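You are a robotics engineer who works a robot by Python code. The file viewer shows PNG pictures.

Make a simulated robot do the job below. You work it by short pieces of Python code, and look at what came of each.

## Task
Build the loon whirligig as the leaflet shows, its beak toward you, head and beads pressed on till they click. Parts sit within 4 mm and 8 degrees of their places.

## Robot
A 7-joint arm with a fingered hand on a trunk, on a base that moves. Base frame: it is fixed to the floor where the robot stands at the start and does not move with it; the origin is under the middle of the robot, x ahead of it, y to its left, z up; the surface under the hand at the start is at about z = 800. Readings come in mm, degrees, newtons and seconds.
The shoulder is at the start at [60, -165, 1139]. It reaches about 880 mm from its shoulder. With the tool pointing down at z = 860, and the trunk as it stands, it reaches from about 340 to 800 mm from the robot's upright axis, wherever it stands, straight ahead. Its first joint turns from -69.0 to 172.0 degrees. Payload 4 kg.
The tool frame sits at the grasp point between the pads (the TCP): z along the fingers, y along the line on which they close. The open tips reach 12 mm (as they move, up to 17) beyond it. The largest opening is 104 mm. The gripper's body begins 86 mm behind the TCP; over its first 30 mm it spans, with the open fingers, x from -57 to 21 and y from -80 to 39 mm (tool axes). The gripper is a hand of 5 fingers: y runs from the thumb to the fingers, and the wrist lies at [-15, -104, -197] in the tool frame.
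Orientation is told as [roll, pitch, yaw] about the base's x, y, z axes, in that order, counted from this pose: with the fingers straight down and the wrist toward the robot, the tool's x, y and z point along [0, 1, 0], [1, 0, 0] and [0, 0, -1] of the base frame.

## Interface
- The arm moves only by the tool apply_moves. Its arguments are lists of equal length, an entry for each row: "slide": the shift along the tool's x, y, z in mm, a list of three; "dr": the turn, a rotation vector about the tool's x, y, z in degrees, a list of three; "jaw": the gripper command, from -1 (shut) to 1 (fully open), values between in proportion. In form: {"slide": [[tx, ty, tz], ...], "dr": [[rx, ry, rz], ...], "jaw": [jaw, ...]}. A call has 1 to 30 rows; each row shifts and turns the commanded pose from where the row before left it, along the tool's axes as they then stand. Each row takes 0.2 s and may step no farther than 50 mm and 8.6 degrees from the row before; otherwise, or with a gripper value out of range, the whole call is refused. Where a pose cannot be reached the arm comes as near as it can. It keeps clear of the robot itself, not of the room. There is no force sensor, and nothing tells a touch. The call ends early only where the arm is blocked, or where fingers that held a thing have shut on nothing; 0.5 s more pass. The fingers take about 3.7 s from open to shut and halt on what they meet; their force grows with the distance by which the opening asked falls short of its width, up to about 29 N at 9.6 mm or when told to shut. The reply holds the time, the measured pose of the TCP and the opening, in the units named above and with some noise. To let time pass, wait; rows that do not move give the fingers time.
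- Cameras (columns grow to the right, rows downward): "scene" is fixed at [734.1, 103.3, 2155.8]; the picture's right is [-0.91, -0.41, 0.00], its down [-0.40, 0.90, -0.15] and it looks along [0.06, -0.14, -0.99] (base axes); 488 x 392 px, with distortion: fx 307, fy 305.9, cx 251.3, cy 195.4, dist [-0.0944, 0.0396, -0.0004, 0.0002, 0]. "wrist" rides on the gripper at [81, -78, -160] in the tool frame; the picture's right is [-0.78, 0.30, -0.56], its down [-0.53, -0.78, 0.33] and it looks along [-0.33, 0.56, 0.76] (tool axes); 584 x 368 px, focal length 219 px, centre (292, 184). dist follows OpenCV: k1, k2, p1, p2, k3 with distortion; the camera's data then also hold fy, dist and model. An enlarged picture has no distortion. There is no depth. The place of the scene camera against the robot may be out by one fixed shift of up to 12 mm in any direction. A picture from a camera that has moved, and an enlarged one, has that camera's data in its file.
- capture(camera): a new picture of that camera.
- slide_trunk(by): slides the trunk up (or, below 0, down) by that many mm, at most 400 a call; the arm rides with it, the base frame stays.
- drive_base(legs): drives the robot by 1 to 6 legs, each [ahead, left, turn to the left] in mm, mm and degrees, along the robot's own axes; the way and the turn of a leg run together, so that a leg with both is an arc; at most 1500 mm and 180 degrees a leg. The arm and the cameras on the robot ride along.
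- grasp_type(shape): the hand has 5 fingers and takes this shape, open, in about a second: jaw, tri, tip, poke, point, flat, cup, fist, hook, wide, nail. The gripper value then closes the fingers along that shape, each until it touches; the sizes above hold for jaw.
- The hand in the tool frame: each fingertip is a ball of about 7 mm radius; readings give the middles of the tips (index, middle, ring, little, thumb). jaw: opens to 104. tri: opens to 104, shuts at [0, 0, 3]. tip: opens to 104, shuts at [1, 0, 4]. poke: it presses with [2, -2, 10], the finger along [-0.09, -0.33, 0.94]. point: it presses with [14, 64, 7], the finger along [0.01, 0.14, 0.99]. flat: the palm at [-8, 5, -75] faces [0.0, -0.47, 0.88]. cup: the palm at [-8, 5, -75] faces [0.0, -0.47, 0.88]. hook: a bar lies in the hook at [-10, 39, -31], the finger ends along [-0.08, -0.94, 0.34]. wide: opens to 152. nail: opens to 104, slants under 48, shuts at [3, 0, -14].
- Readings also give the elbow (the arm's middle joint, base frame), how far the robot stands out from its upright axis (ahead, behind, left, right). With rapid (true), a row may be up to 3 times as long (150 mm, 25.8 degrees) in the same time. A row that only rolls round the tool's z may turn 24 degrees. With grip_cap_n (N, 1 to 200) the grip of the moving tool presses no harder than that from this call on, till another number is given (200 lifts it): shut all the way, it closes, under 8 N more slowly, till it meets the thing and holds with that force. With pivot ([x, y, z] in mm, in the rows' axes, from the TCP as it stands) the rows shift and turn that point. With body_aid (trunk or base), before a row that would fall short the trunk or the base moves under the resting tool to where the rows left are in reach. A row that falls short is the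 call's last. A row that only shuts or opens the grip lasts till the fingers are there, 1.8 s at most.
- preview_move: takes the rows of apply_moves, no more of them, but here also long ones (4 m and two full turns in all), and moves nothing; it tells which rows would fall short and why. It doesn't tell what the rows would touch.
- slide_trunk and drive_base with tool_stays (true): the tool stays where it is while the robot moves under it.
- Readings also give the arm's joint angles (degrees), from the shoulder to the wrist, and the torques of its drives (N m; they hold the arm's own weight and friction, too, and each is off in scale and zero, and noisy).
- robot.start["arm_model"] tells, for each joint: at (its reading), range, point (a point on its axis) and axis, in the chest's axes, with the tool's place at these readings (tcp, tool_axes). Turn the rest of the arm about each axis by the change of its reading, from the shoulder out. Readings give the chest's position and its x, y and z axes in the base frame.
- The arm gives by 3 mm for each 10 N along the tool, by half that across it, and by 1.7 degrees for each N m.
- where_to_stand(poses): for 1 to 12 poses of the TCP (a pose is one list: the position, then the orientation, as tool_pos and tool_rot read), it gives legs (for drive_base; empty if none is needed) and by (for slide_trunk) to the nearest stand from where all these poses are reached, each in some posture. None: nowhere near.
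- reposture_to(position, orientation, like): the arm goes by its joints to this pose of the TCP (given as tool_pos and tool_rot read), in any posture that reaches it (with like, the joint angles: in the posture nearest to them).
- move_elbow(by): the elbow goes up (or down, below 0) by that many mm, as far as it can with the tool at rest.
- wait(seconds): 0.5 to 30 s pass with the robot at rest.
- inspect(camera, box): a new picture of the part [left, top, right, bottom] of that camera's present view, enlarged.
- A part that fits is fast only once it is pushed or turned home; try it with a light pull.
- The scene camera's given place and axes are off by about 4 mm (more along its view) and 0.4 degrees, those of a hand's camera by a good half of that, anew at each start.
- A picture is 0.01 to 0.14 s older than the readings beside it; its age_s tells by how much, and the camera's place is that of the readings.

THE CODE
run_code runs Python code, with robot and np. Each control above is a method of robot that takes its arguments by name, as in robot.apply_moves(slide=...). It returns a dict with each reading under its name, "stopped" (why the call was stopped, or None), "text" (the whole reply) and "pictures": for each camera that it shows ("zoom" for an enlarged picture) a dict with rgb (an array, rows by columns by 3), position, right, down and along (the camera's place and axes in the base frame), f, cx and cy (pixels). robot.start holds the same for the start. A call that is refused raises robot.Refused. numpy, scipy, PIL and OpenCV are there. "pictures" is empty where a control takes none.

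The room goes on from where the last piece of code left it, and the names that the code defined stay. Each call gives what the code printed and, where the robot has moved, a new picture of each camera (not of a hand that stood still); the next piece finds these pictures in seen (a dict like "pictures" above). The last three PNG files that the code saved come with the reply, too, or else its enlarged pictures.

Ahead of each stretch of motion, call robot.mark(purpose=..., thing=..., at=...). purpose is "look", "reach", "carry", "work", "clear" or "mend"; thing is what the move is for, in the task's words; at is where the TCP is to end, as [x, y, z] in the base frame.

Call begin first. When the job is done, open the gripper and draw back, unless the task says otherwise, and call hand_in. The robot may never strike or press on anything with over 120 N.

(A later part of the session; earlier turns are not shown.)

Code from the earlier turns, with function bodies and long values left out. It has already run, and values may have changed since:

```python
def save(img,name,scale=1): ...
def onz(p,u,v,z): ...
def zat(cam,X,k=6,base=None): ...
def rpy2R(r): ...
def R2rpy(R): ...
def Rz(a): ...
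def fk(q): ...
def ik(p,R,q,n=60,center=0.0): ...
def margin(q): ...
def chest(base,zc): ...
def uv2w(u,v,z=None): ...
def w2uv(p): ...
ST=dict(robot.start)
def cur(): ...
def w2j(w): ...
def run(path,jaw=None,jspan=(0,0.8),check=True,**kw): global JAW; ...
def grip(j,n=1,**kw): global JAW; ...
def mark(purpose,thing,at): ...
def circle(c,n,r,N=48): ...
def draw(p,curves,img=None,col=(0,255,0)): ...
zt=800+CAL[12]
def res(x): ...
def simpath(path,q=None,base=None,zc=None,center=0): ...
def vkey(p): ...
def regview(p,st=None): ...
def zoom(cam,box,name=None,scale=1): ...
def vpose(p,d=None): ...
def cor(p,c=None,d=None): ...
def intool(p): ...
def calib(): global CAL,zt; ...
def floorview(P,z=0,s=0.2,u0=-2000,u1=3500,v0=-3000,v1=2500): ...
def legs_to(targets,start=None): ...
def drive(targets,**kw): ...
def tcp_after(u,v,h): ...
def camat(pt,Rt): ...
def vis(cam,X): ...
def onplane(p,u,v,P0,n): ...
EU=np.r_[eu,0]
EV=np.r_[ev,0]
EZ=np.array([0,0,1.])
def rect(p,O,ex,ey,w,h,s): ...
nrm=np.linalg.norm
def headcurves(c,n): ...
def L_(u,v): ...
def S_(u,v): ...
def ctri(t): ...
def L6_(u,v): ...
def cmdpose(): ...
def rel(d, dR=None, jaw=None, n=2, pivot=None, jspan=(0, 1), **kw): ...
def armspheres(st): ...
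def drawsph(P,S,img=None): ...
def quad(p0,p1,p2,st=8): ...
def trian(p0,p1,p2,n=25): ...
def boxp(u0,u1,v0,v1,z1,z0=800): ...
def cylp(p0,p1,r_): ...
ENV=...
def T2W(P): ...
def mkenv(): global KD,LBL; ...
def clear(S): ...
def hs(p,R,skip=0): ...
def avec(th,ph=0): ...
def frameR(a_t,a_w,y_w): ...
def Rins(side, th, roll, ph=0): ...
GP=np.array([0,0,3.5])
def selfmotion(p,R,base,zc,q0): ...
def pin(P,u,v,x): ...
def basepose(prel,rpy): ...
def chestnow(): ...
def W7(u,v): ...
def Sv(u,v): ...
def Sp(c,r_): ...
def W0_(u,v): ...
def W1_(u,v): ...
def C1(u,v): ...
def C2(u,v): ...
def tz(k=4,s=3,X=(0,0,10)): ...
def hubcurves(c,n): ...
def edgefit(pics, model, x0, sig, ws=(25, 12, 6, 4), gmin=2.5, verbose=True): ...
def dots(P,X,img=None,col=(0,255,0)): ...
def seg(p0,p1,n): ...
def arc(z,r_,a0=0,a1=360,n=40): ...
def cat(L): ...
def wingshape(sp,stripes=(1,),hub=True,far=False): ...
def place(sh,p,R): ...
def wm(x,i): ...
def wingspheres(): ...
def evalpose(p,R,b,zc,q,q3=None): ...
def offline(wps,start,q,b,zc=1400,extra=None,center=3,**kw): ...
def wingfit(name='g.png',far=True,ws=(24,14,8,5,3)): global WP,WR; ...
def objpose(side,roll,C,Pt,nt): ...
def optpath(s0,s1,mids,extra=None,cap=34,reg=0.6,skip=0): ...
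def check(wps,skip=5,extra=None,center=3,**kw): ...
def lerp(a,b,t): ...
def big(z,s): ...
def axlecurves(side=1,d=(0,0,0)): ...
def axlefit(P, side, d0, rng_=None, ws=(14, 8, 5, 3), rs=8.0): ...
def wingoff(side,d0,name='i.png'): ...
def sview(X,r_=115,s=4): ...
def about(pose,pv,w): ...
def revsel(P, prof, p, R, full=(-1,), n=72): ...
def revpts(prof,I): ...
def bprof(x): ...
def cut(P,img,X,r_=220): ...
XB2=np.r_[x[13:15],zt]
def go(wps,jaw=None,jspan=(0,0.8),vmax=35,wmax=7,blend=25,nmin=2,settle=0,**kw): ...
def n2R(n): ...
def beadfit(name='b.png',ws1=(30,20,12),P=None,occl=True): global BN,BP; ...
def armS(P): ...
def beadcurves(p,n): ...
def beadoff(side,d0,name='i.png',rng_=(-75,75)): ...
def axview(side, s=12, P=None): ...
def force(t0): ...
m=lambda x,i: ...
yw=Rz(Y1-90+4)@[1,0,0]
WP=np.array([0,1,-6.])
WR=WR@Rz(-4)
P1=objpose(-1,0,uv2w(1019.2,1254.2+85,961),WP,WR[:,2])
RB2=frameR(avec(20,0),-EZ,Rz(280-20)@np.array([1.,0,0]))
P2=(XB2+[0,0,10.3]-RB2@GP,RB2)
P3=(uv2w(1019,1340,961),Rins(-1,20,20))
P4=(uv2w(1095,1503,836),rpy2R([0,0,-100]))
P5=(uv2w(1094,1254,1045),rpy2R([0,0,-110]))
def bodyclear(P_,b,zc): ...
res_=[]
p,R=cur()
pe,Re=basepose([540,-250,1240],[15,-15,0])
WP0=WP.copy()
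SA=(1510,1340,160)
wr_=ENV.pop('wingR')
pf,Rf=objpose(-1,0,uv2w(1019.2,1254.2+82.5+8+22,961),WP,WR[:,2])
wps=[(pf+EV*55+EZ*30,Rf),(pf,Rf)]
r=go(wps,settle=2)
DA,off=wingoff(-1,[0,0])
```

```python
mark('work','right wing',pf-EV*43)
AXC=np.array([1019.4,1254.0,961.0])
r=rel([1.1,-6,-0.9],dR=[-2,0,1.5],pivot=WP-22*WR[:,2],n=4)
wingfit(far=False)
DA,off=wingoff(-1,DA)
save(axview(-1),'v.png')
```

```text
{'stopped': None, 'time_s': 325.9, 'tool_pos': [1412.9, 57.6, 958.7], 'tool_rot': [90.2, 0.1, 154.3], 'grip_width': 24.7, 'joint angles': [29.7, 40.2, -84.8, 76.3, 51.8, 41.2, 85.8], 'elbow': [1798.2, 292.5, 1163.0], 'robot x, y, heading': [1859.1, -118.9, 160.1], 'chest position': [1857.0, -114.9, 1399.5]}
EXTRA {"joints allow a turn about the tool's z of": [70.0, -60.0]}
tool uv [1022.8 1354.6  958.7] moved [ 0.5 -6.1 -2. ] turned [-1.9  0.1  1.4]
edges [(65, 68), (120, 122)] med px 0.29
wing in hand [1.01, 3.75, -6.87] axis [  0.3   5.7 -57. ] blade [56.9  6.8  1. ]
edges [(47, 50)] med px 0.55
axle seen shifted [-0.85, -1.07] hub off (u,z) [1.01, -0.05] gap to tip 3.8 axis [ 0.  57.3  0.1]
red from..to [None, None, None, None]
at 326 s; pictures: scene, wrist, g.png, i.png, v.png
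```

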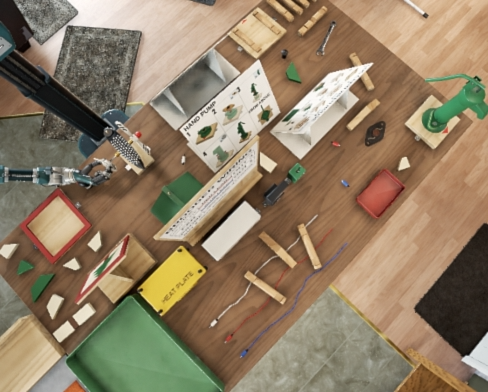

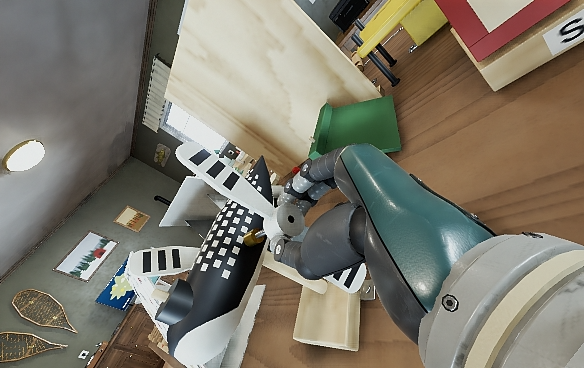

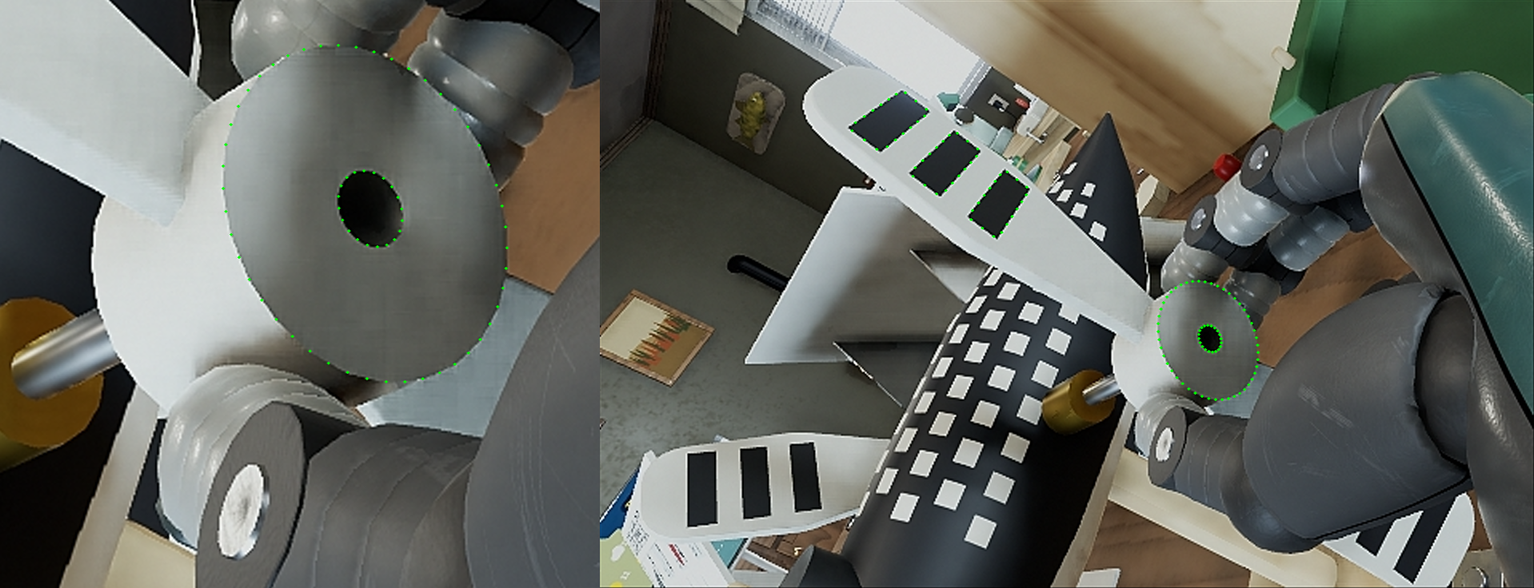

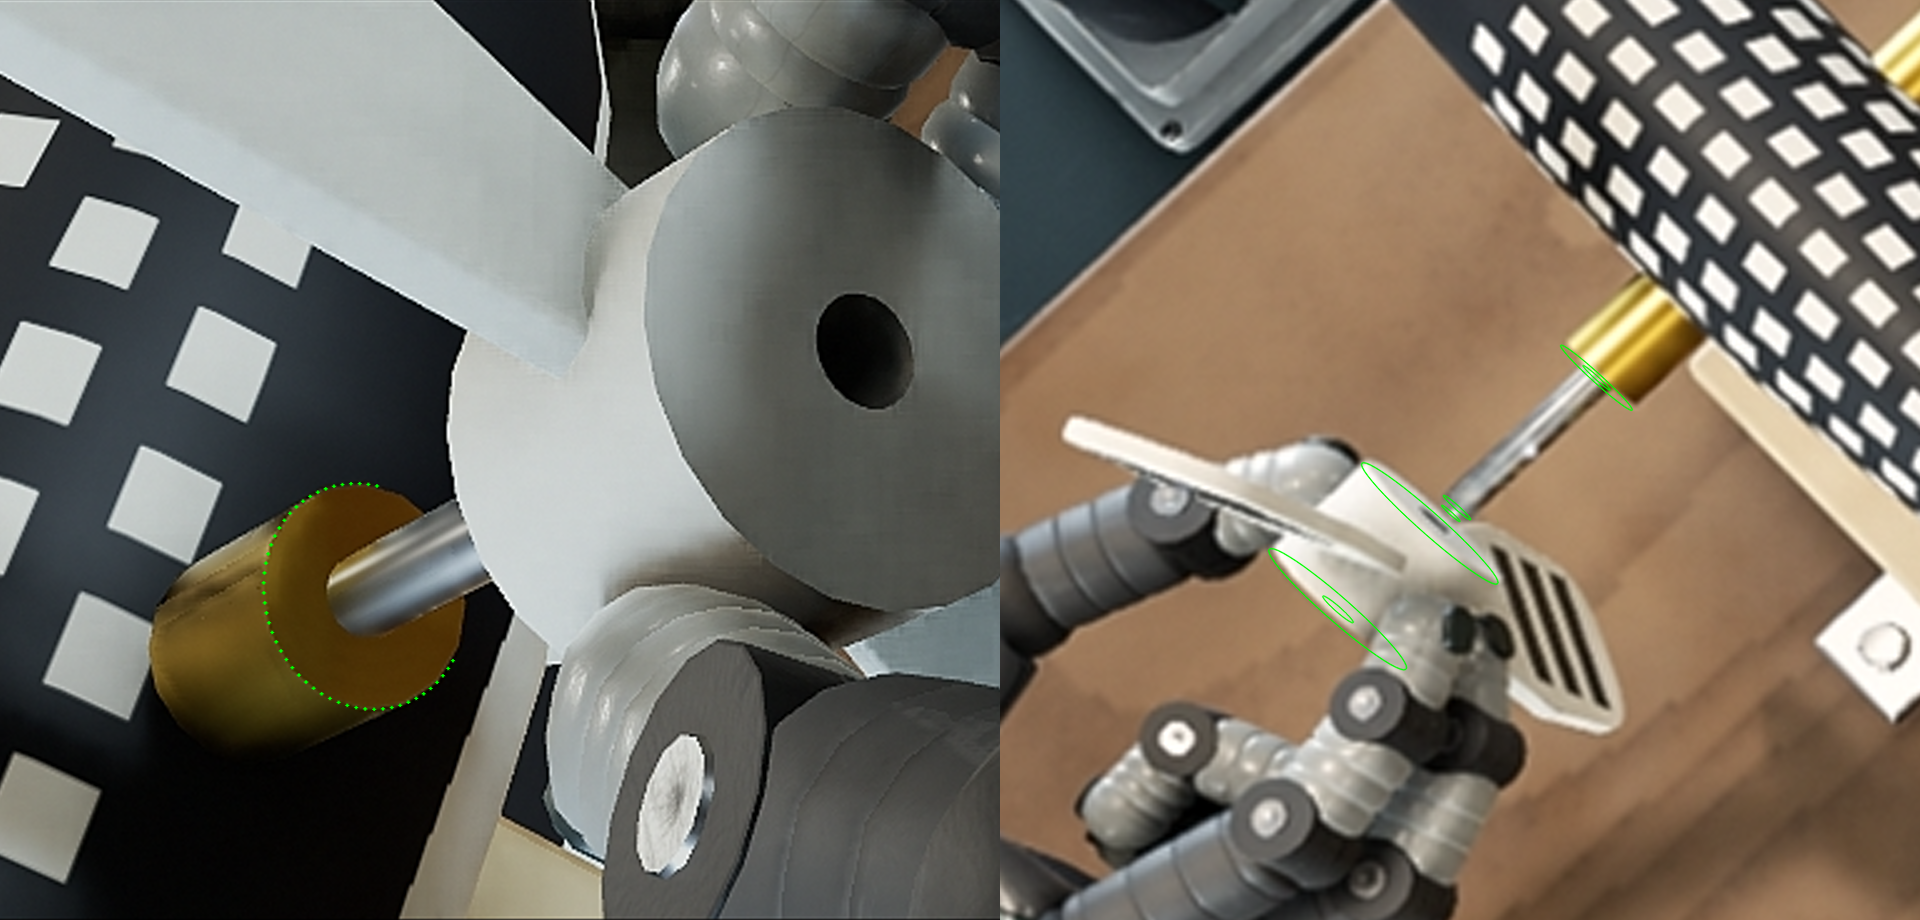

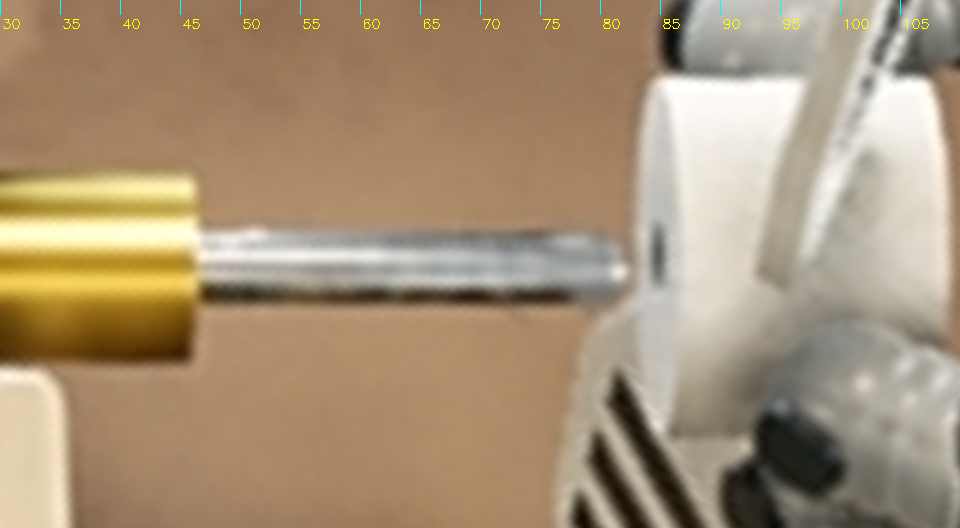

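```python
def relpath(ds,**kw):
    p,R=cur(); path=[(p,R)]
    for d in ds: path.append((path[-1][0]+Rz(-20)@np.array(d,float),R))
    r=run(path,**kw); p2,R2=cur(); print('tool uv',w2uv(p2),'moved',Rz(20)@(p2-p)); return r
r=relpath([[-0.9,-0.8,0],[0,-0.8,0],[0,-0.8,0],[0,-1.5,0],[0,-2,0],[0,-3,0]])
wingfit(far=False)
DA,off=wingoff(-1,DA); save(axview(-1),'v.png')
```

```text
{'stopped': None, 'time_s': 327.3, 'tool_pos': [1408.1, 48.6, 959.0], 'tool_rot': [90.3, 0.1, 154.4], 'grip_width': 24.7, 'joint angles': [29.5, 39.1, -84.3, 76.3, 52.1, 40.4, 85.0], 'elbow': [1798.6, 290.7, 1160.6], 'robot x, y, heading': [1859.1, -118.9, 160.1], 'chest position': [1857.0, -114.9, 1399.5]}
EXTRA {"joints allow a turn about the tool's z of": [70.0, -60.0]}
tool uv [1021.4 1344.5  959. ] moved [ -1.4 -10.1   0.3]
edges [(64, 68), (121, 122)] med px 0.3
wing in hand [1.02, 3.73, -6.86] axis [  0.4   5.6 -57. ] blade [56.9  6.8  1. ]
edges [(49, 50)] med px 0.52
axle seen shifted [-1.58, -1.04] hub off (u,z) [0.49, 0.44] gap to tip -5.7 axis [ 0.  57.3  0. ]
red from..to [None, None, None, None]
at 327 s; pictures: scene, wrist, g.png, i.png, v.png
```

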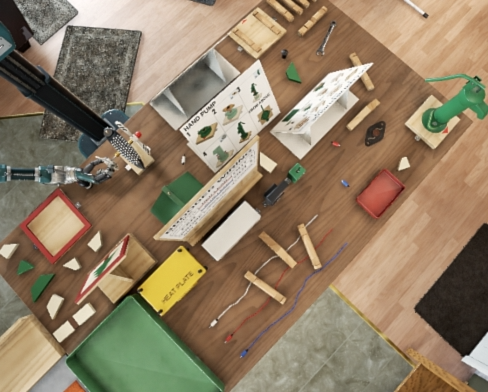

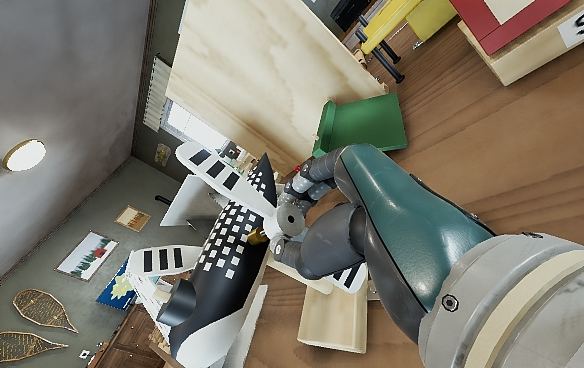

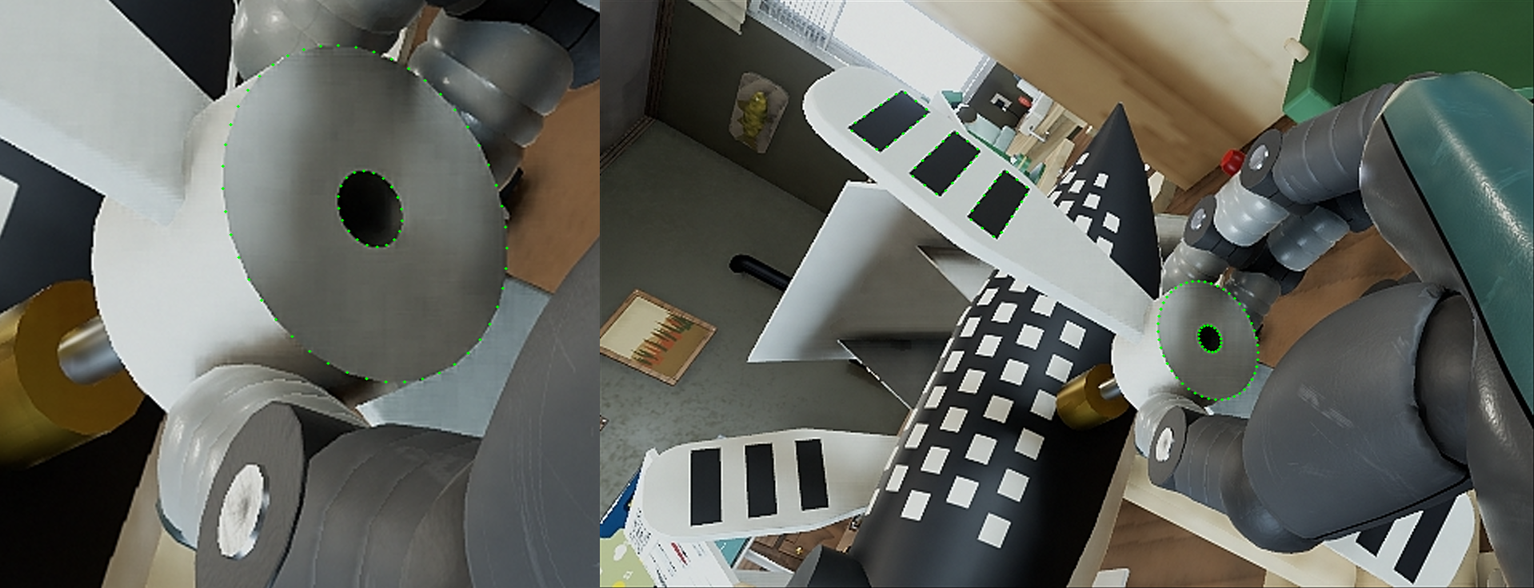

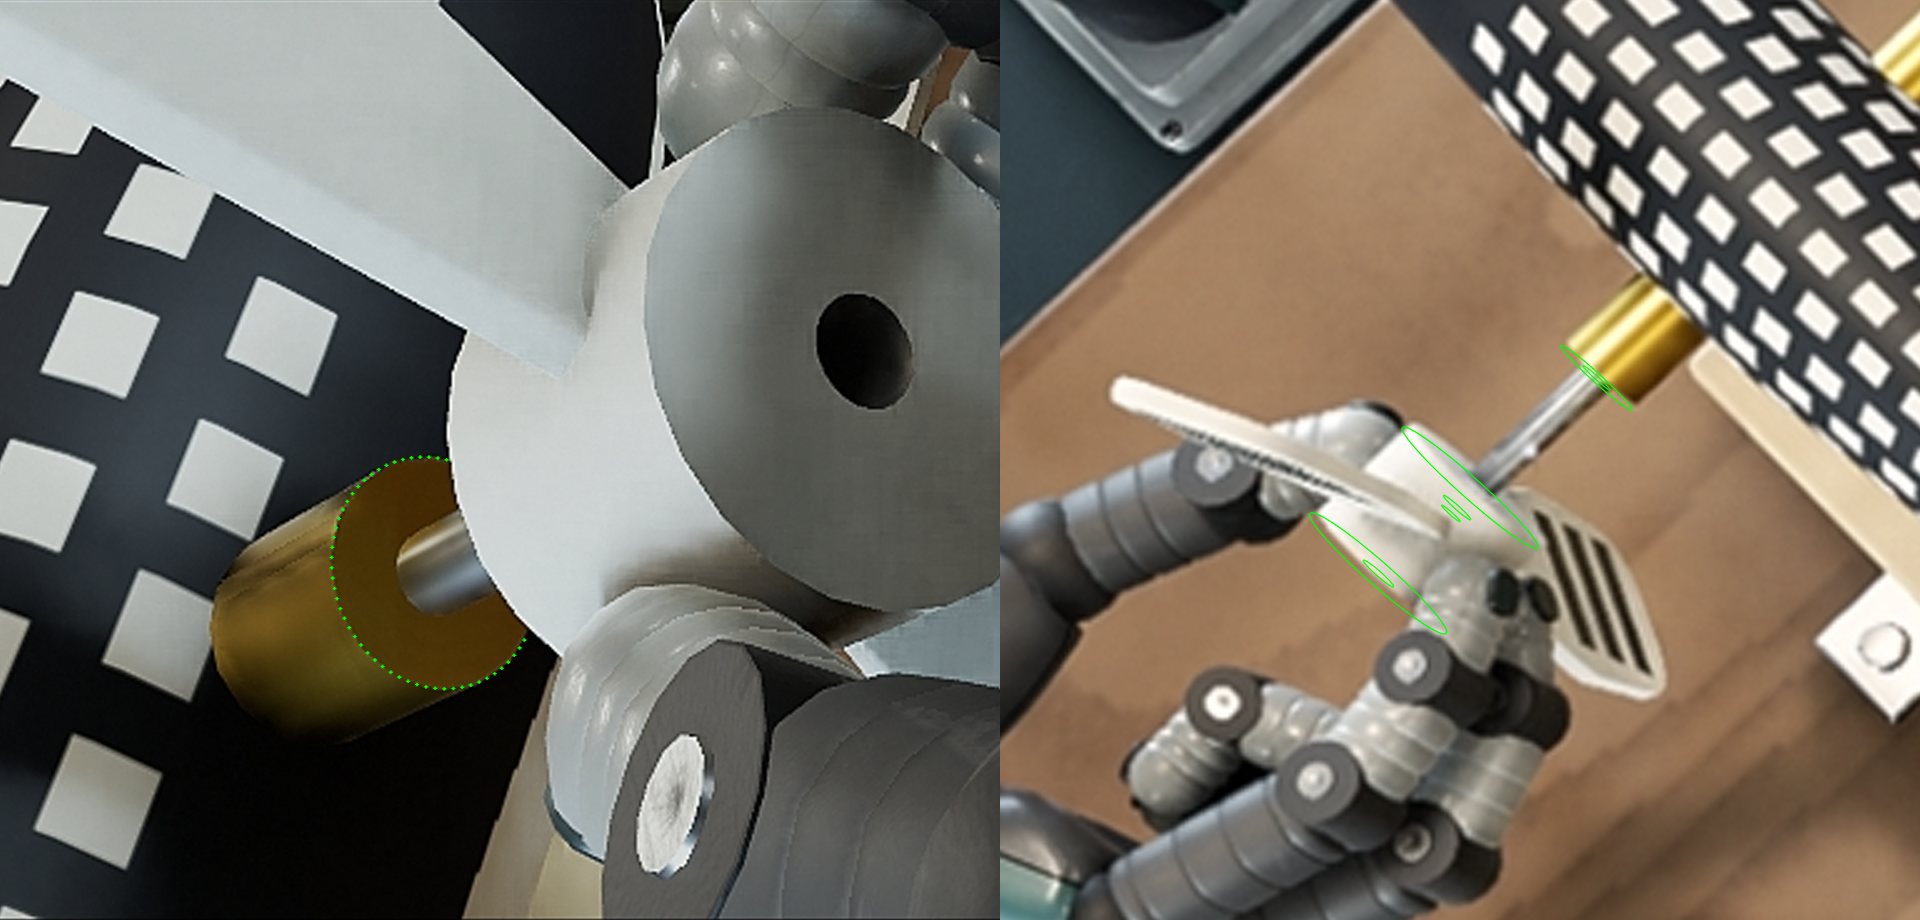

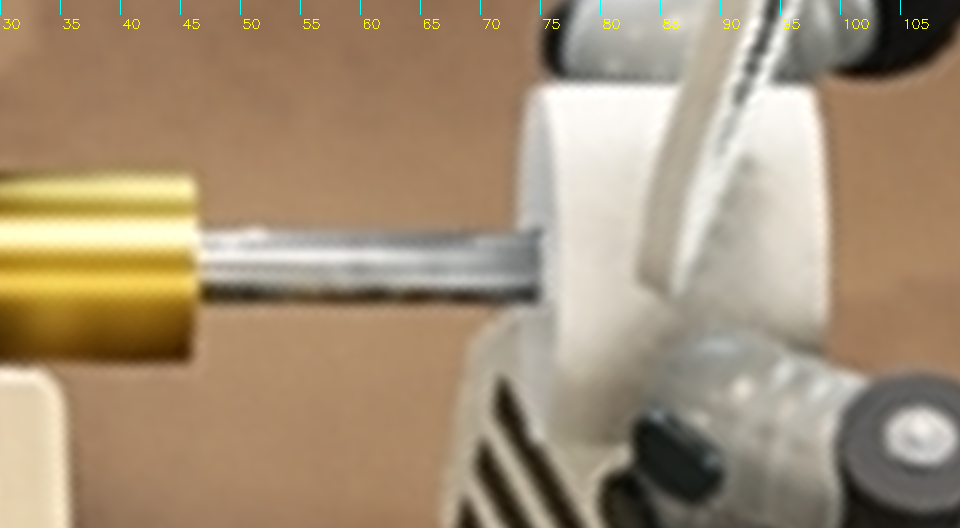

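```python
p,R=cur(); b_=Rz(20)@R@WR[:,0]; a0=np.degrees(np.arctan2(b_[0],b_[2])); print(a0)
pe_,Re_=about((p-EV*29,R),WP,EV*5); c_=clear(hs(pe_,Re_,20)); print(c_); assert c_[0]>18
r=rel([-0.2,-28.8,-0.2],dR=[0,5,0],pivot=WP,n=8)
wingfit(far=False); save(axview(-1),'v.png')
```

```text
-6.991964263292967
(4.7, 7, 'head')
Traceback (most recent call last):
  File "code83", line 3, in <module>
    pe_,Re_=about((p-EV*29,R),WP,EV*5); c_=clear(hs(pe_,Re_,20)); print(c_); assert c_[0]>18
                                                                                    ^^^^^^^^
AssertionError
at 327 s; pictures: none, as the robot has not moved
```

```python
print([clear(hs(p-EV*d,R,20)) for d in (0,15,29)],w2uv(p+R@[-15,-104,-197]))
assert clear(hs(p-EV*29,R,20))[0]>12
r=rel([-0.2,-28.8,-0.2],n=8)
wingfit(far=False); save(axview(-1),'v.png')
```

```text
[(18.5, 7, 'head'), (16.2, 7, 'head'), (15.4, 7, 'head')] [1143.9 1530.5  943.2]
{'stopped': None, 'time_s': 329.3, 'tool_pos': [1397.9, 22.1, 958.4], 'tool_rot': [90.2, 0.1, 154.3], 'grip_width': 24.7, 'joint angles': [28.6, 36.1, -82.7, 76.2, 53.1, 37.9, 82.0], 'elbow': [1791.6, 275.1, 1149.4], 'robot x, y, heading': [1859.1, -118.9, 160.1], 'chest position': [1856.9, -115.2, 1399.5]}
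EXTRA {"joints allow a turn about the tool's z of": [80.0, -60.0]}
tool uv [1020.9 1316.1  958.4] moved [ -0.5 -28.4  -0.6] turned [ 0.1 -0.  -0.1]
edges [(58, 68), (116, 122)] med px 0.32
wing in hand [0.96, 3.64, -6.83] axis [  0.1   5.5 -57. ] blade [56.9  6.9  0.8]
red from..to [None, None, None, None]
at 329 s; pictures: scene, wrist, g.png, v.png
```

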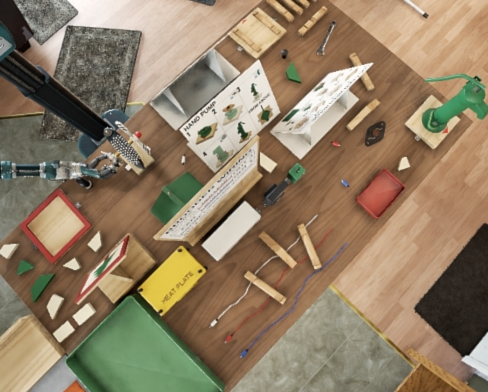

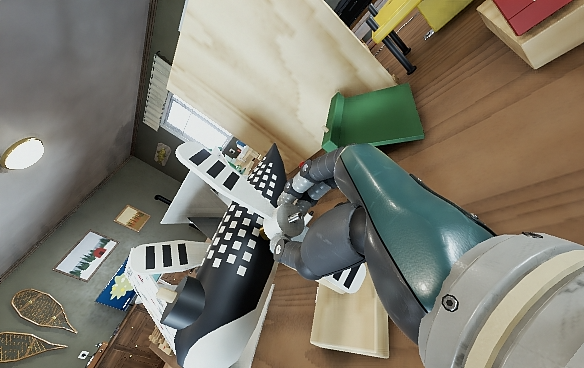

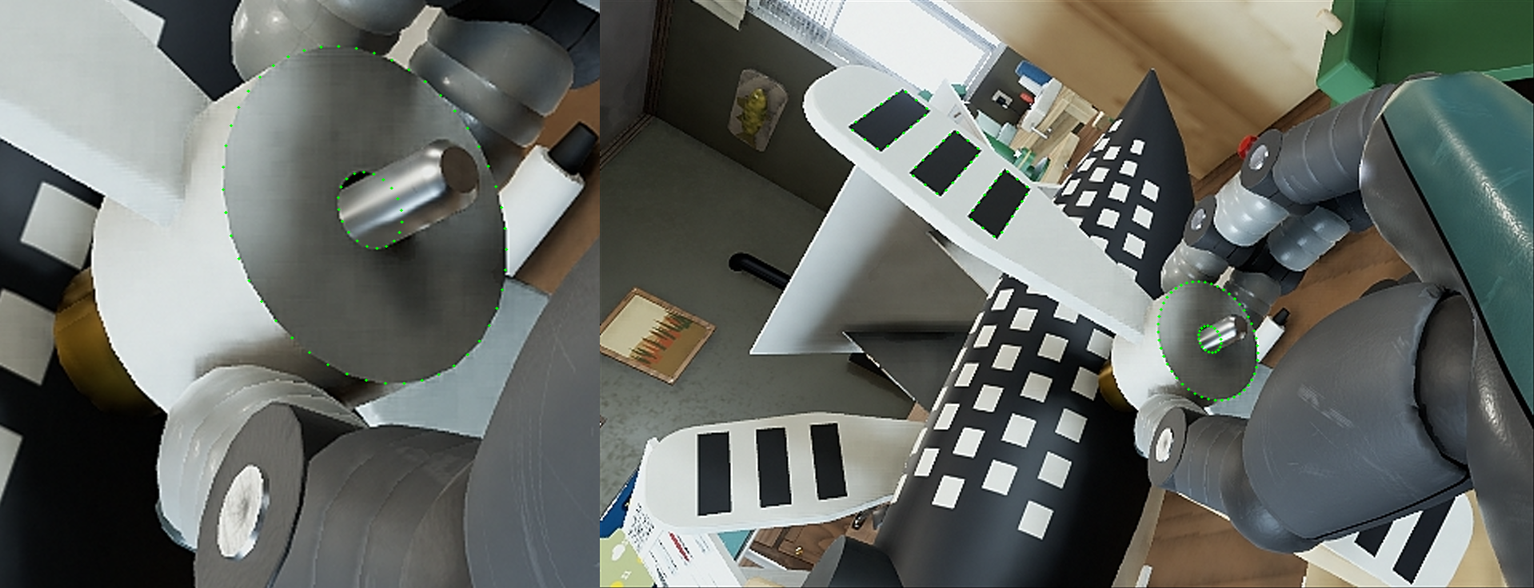

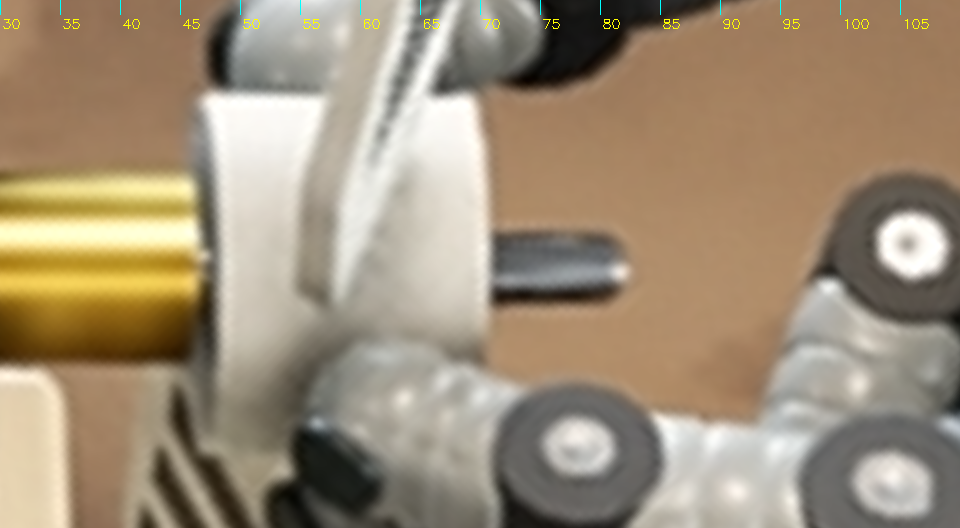

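```python
ENV['wingR']=wr_; mkenv()
SB2=(1270,1130,190); hov=(uv2w(750,1090,1140),RB2)
prel=Rz(-SB2[2])@(hov[0]-uv2w(SB2[0],SB2[1],0)); pe,Re=basepose(prel,R2rpy(Rz(-SB2[2])@RB2)); print(w2uv(pe))
mark('clear','right wing',pe)
r=grip(w2j(44)); pc,Rc_=cmdpose()
wps=[(pc+EV*45,Rc_),(pc+EV*90+EZ*50,Rc_),(pe,Re)]
check(wps,blend=10,center=0)
r=go(wps,blend=10,jaw=w2j(36),jspan=(0.5,0.9))
save(axview(-1),'v.png')
offline([(uv2w(660,1050,900),RB2),P2],hov,ST['joint angles'],SB2,center=0)
mark('reach','right bead',hov[0])
r=drive([SB2])
B13=big(zat('wrist',XB2,6),2.5); save(draw(cor(B13),beadcurves(XB2,EZ)),'b.png',0.7)
```

```text
[1031.8 1566.5 1140. ]
{'stopped': None, 'time_s': 330.9, 'tool_pos': [1397.9, 22.0, 958.6], 'tool_rot': [90.2, 0.1, 154.4], 'grip_width': 43.5, 'joint angles': [28.6, 36.1, -82.7, 76.3, 53.1, 37.9, 81.9], 'elbow': [1791.6, 275.1, 1149.4], 'robot x, y, heading': [1859.1, -118.9, 160.1], 'chest position': [1857.0, -115.1, 1399.5]}
EXTRA {"joints allow a turn about the tool's z of": [80.0, -60.0]}
[[8.0, 29.1, 4.5], [-8.7, 28.4, 4.3], [-24.7, -7.0, -55.2], [-35.4, -7.8, -61.8], [0.0, -29.1, 3.0]]
24 rows: every row is in reach
hand [10, 20, 43, 68, 87, 105, 116, 126, 134, 139, 144, 150, 155, 160, 166, 172, 178, 183, 189, 196, 202, 209, 212, 214] (10.8, 13, 'wingR')
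arm (73.3, 0, 'head') margin,joint,row (1, 3, 22) q end [ 130.4   79.7 -145.7  125.5  -91.6   31.3  144.6]
{'stopped': None, 'time_s': 336.9, 'tool_pos': [1494.7, 252.5, 1141.8], 'tool_rot': [-19.9, 0.1, -129.8], 'grip_width': 36.4, 'joint angles': [107.8, 78.9, -122.7, 121.7, -91.8, 34.2, 143.6], 'elbow': [1895.8, 392.7, 1420.5], 'robot x, y, heading': [1859.1, -118.9, 160.1], 'chest position': [1858.6, -113.9, 1401.6]}
EXTRA {"joints allow a turn about the tool's z of": [10.0, -270.0]}
tool uv [1032.8 1565.7 1141.8] err uv [ 1.  -0.8  1.8] rot err [ 0.1 -0.1  0.1]
red from..to [None, None, None, None]
13 hand (10.6, 9, 'brood') arm (65.2, 0, 'brood') margin 21 held (999,) q [ 49.3  36.5 -84.3  47.1 -48.5  25.8  72. ]
[[283.0, 145.6, 29.9]]
{'stopped': None, 'time_s': 339.7, 'tool_pos': [1064.7, -99.0, 1140.4], 'tool_rot': [-19.9, 0.2, -99.9], 'grip_width': 36.5, 'joint angles': [107.7, 78.7, -122.8, 121.6, -91.8, 34.1, 143.6], 'elbow': [1342.4, 224.4, 1416.4], 'robot x, y, heading': [1567.5, -240.5, -170.1], 'chest position': [1563.0, -235.5, 1402.2]}
base uv [1270.4 1127.7 -170.1] tool uv [ 749.5 1088.  1140.4]
at 340 s; pictures: scene, wrist, v.png, b.png
```

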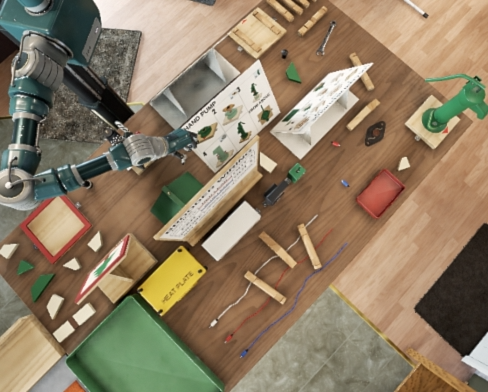

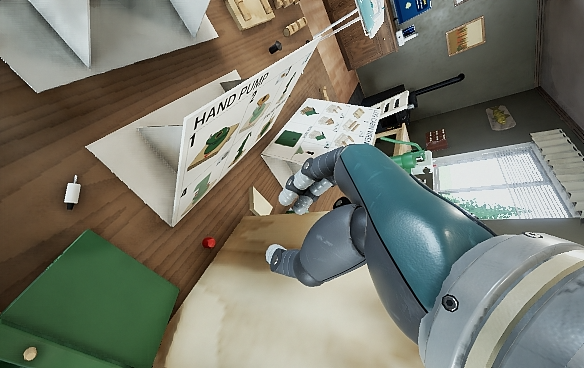

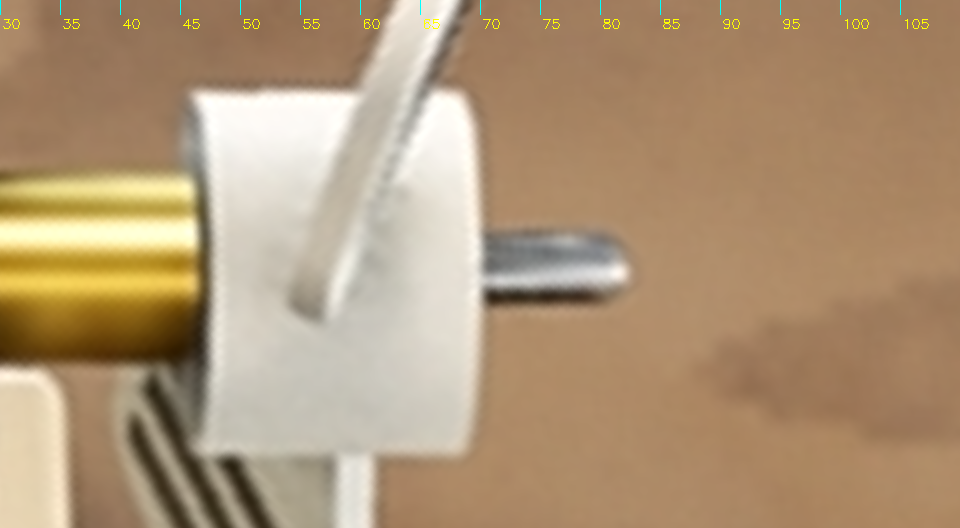

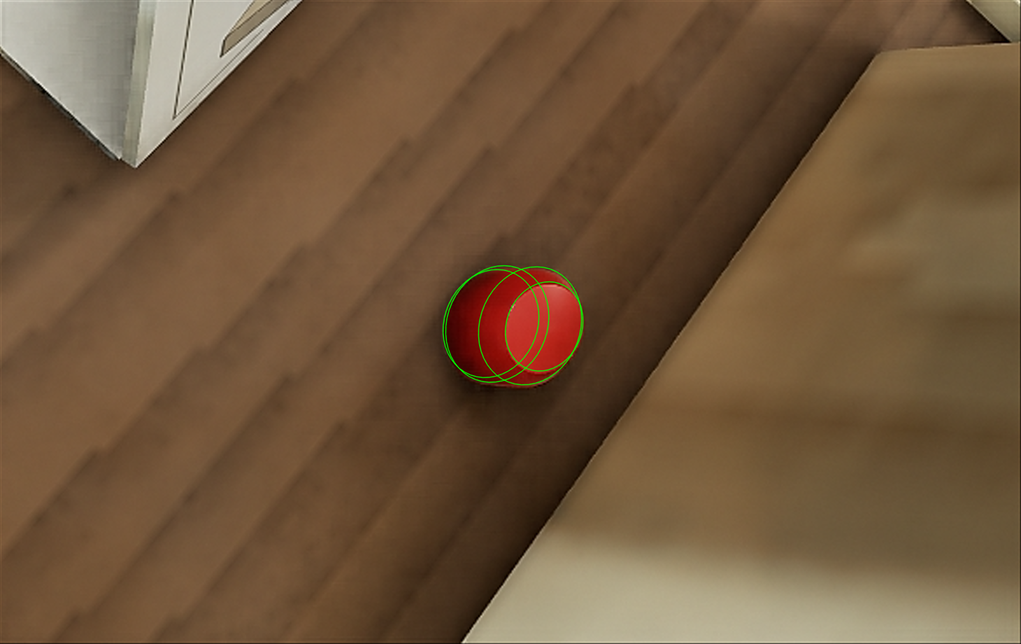

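```python
b13=cor(B13); print([w2uv(onz(b13,a_/.7,b_/.7,zt)) for a_,b_ in ((877,53),(463,640))])
XB2=onz(b13,544/.7,329/.7,zt+20)-[0,0,20]; print(w2uv(XB2))
P2=(XB2+[0,0,10.6]-RB2@GP,RB2)
wps=[(uv2w(665,1040,920),RB2),(P2[0]+EU*5+EZ*28,RB2)]
check(wps+[P2],center=0)
mark('reach','right bead',P2[0])
r=go(wps,vmax=28,settle=3)
Pz=tz(6,2.5,(5,0,30)); pt,Rt=vpose(Pz); BP=Rt.T@(XB2-pt); BN=Rt.T@EZ; print(BP)
save(draw(cor(Pz),beadcurves(XB2,EZ)),'b.png',0.8)
save(drawsph(cor(sview(pt+[0,0,100],180,2.6)),armspheres(ST)),'s.png')
```

```text
[array([589. , 915.7, 800.6]), array([ 588.9, 1077.6,  800.6])]
[ 628.  1028.3  800.6]
13 rows: every row is in reach
hand [113, 106, 100, 95, 85, 74, 62, 51, 40, 28, 18, 12, 10] (10.4, 9, 'brood')
arm (62.5, 0, 'brood') margin,joint,row (19, 3, 4) q end [ 46.4  40.4 -84.1  54.8 -53.   22.2  76.5]
{'stopped': None, 'time_s': 343.9, 'tool_pos': [936.7, -115.4, 842.9], 'tool_rot': [-20.0, 0.2, -99.9], 'grip_width': 36.5, 'joint angles': [50.1, 41.4, -88.1, 57.0, -54.2, 22.4, 81.6], 'elbow': [1238.6, 81.3, 1228.5], 'robot x, y, heading': [1567.3, -240.6, -170.2], 'chest position': [1562.9, -236.5, 1400.4]}
EXTRA {"joints allow a turn about the tool's z of": [220.0, -70.0]}
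tool uv [ 634.9 1028.6  842.9] err uv [0.7 0.2 0.4] rot err [0.2 0.  0.1]
[ 8.5 -0.8 41.7]
at 344 s; pictures: scene, wrist, b.png, s.png
```

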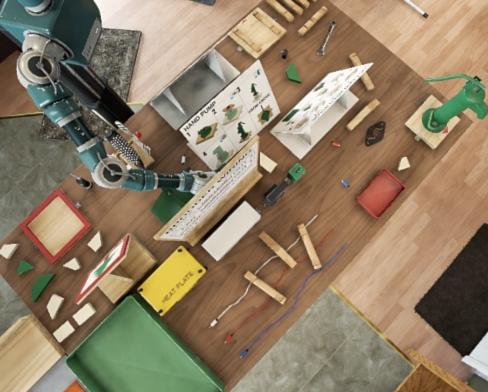

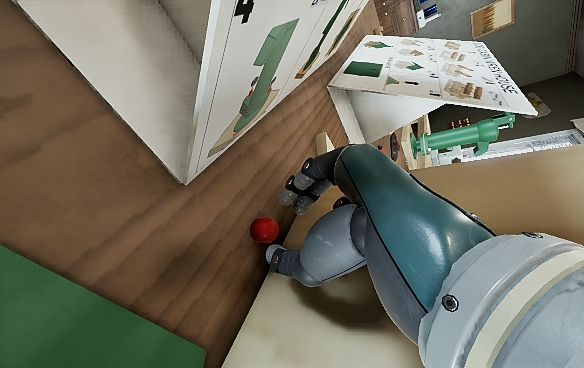

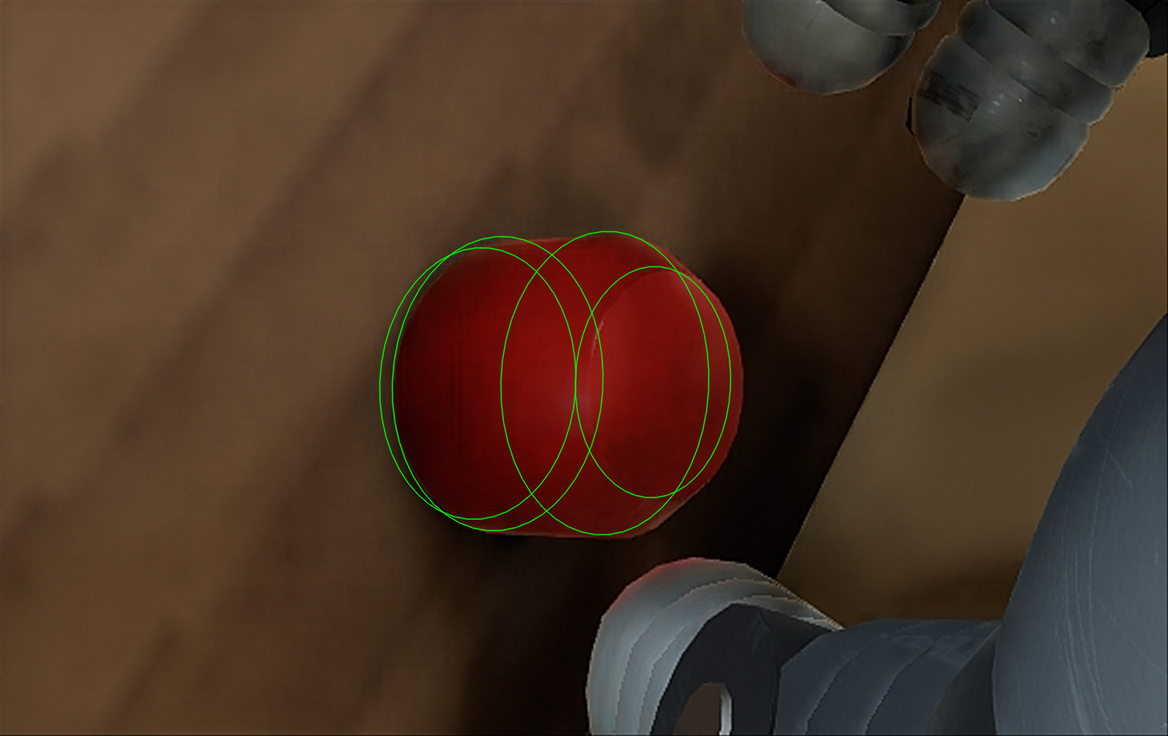

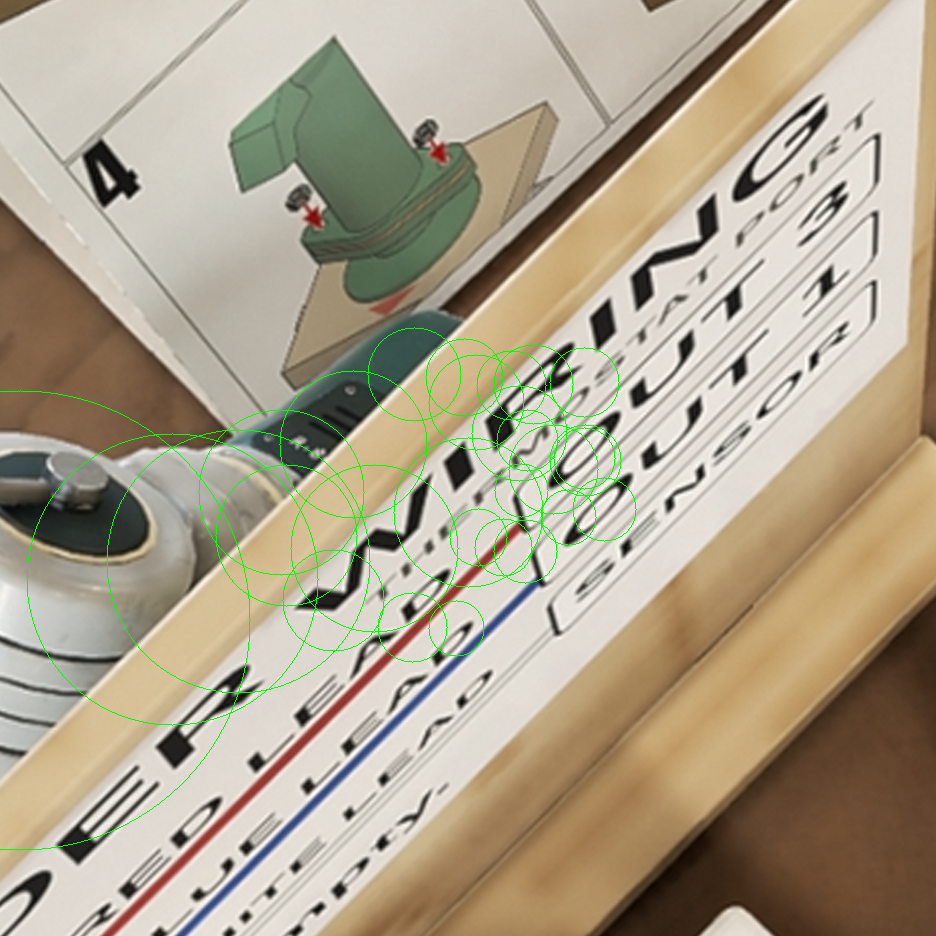

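```python
_=beadfit(P=Pz); Xn=pt+Rt@BP; print(w2uv(Xn))
XB2n=(Xn*2+XB2)/3
P2=(XB2n+[0,0,10.8]-RB2@GP,RB2)
r=go([(P2[0]+EZ*16,RB2),P2],vmax=8,blend=3,settle=3)
Pz=tz(6,2.5,(0,0,10)); pt,Rt=vpose(Pz); BP=Rt.T@(XB2n-pt); BN=Rt.T@EZ; _=beadfit(P=Pz)
def tipsrel():
    F=np.array(ST['fingertips'])[[0,1,4]]-BP; h=F@BN; print('tip heights on bead (index, middle, thumb)',h,'radial',np.round(F-np.outer(h,BN),1).tolist())
tipsrel()
```

```text
edges [(120, 125)] med px 0.44
bead hole in hand [7.29, -0.49, 41.69] axis [-19.5  -0.2 -53.9]
[ 627.  1027.8  801. ]
{'stopped': None, 'time_s': 345.8, 'tool_pos': [931.2, -114.7, 815.3], 'tool_rot': [-19.9, 0.1, -100.0], 'grip_width': 36.5, 'joint angles': [46.2, 36.3, -82.3, 47.1, -50.9, 25.9, 72.7], 'elbow': [1240.9, 60.5, 1205.4], 'robot x, y, heading': [1567.3, -240.6, -170.2], 'chest position': [1563.0, -236.7, 1400.4]}
EXTRA {"joints allow a turn about the tool's z of": [190.0, -40.0]}
tool uv [ 629.5 1027.4  815.3] err uv [ 1.  -0.7  0.3] rot err [ 0.1 -0.1 -0. ]
edges [(123, 123)] med px 0.39
bead hole in hand [3.78, 0.24, 14.29] axis [-19.5  -0.2 -53.9]
tip heights on bead (index, middle, thumb) [ 7.2 14.3 12.3] radial [[7.4, 24.6, -2.7], [-7.7, 24.8, 2.7], [-0.1, -27.0, 0.1]]
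at 346 s; pictures: scene, wrist, b.png
```

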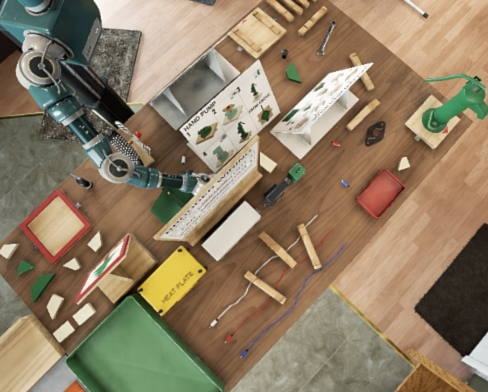

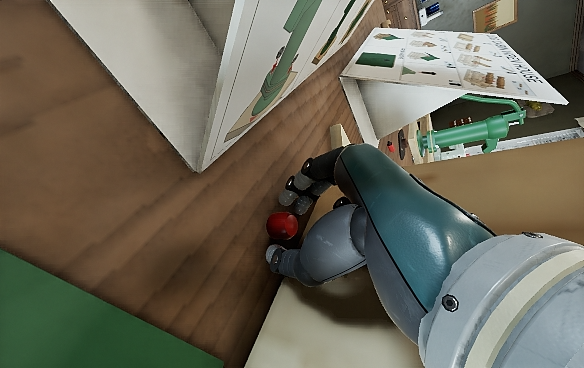

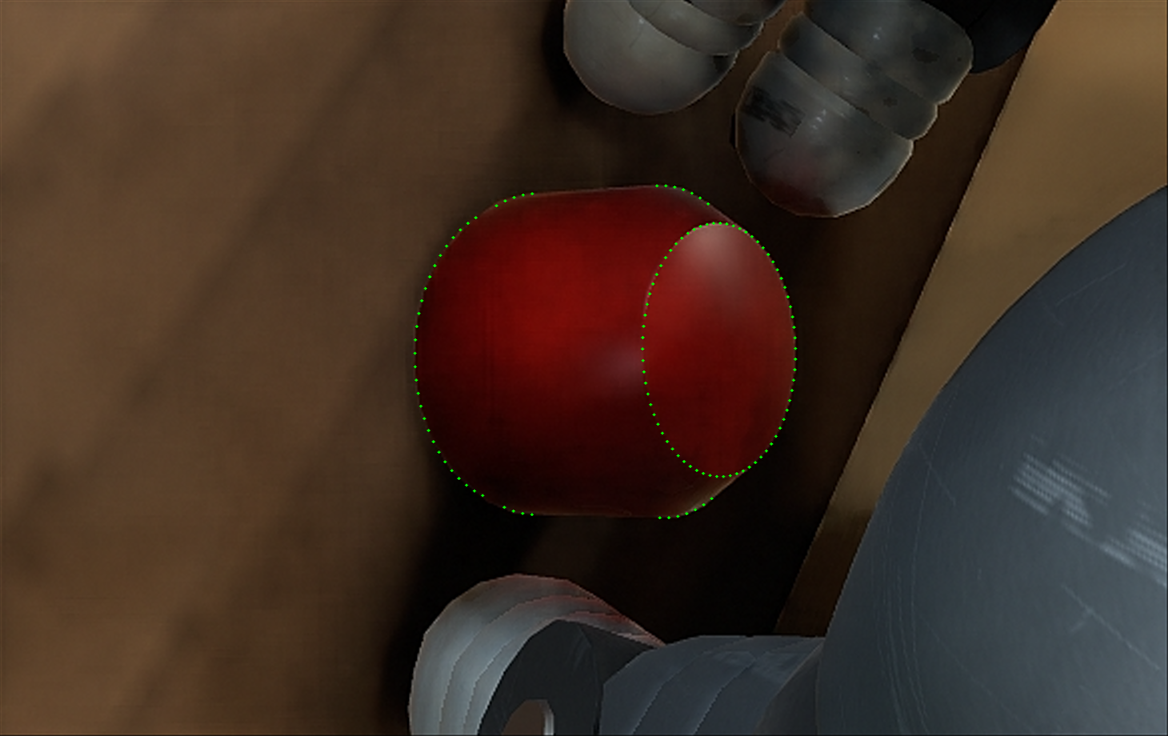

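```python
import inspect as _i
print(cur()); print(w2uv(cur()[0]))
print({k:v for k,v in ST.items() if k not in('pictures','text')})
```

```text
(array([ 931.2, -114.7,  815.3]), array([[ 0.9, -0.2, -0.3],
       [-0.2, -1. ,  0.1],
       [-0.3, -0. , -0.9]]))
[ 629.5 1027.4  815.3]
{'stopped': None, 'time_s': 345.8, 'tool_pos': [931.2, -114.7, 815.3], 'tool_rot': [-19.9, 0.1, -100.0], 'grip_width': 36.5, 'shape': 'tri', 'fingertips': [[8.7, 24.8, 4.8], [-8.8, 25.0, 3.5], [-24.7, -7.0, -55.2], [-35.4, -7.8, -61.8], [-0.5, -26.8, 2.9]], 'joint angles': [46.2, 36.3, -82.3, 47.1, -50.9, 25.9, 72.7], 'joint torques': [22.5, 3.58, 5.49, 3.08, 0.47, -0.23, 0.09], 'elbow': [1240.9, 60.5, 1205.4], "joints allow a turn about the tool's z of": [190.0, -40.0], 'trunk travel left (down, up)': [-897.0, 13.0], 'robot x, y, heading': [1567.3, -240.6, -170.2], 'stands out': [649.0, 240.0, 240.0, 420.0], 'chest position': [1563.0, -236.7, 1400.4], 'chest axes': [[-0.9847, -0.1743, -0.0026], [0.1743, -0.9847, 0.0029], [-0.003, 0.0024, 1.0]]}
at 346 s; pictures: none, as the robot has not moved
```

```python
grip(-1,grip_cap_n=7.5)
beadfit(); tipsrel(); print(ST['grip_width'])
```

```text
{'stopped': None, 'time_s': 347.5, 'tool_pos': [931.3, -114.6, 815.6], 'tool_rot': [-19.9, 0.2, -99.9], 'grip_width': 16.3, 'joint angles': [46.3, 36.3, -82.4, 47.1, -50.9, 26.0, 72.8], 'elbow': [1240.9, 60.5, 1205.4], 'robot x, y, heading': [1567.3, -240.6, -170.2], 'chest position': [1563.2, -236.8, 1400.4]}
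EXTRA {"joints allow a turn about the tool's z of": [190.0, -40.0]}
[[8.7, 13.9, 3.9], [-7.6, 14.9, 4.1], [-25.0, -6.9, -60.2], [-35.9, -6.7, -67.5], [-0.5, -16.4, 3.2]]
edges [(109, 111)] med px 0.39
bead hole in hand [3.65, 0.32, 14.16] axis [-17.3   1.  -54.6]
tip heights on bead (index, middle, thumb) [ 8.5 13.2 11.4] radial [[7.6, 13.4, -2.2], [-7.3, 14.4, 2.6], [-0.7, -16.9, -0.1]]
16.3
at 348 s; pictures: scene, wrist, b.png
```

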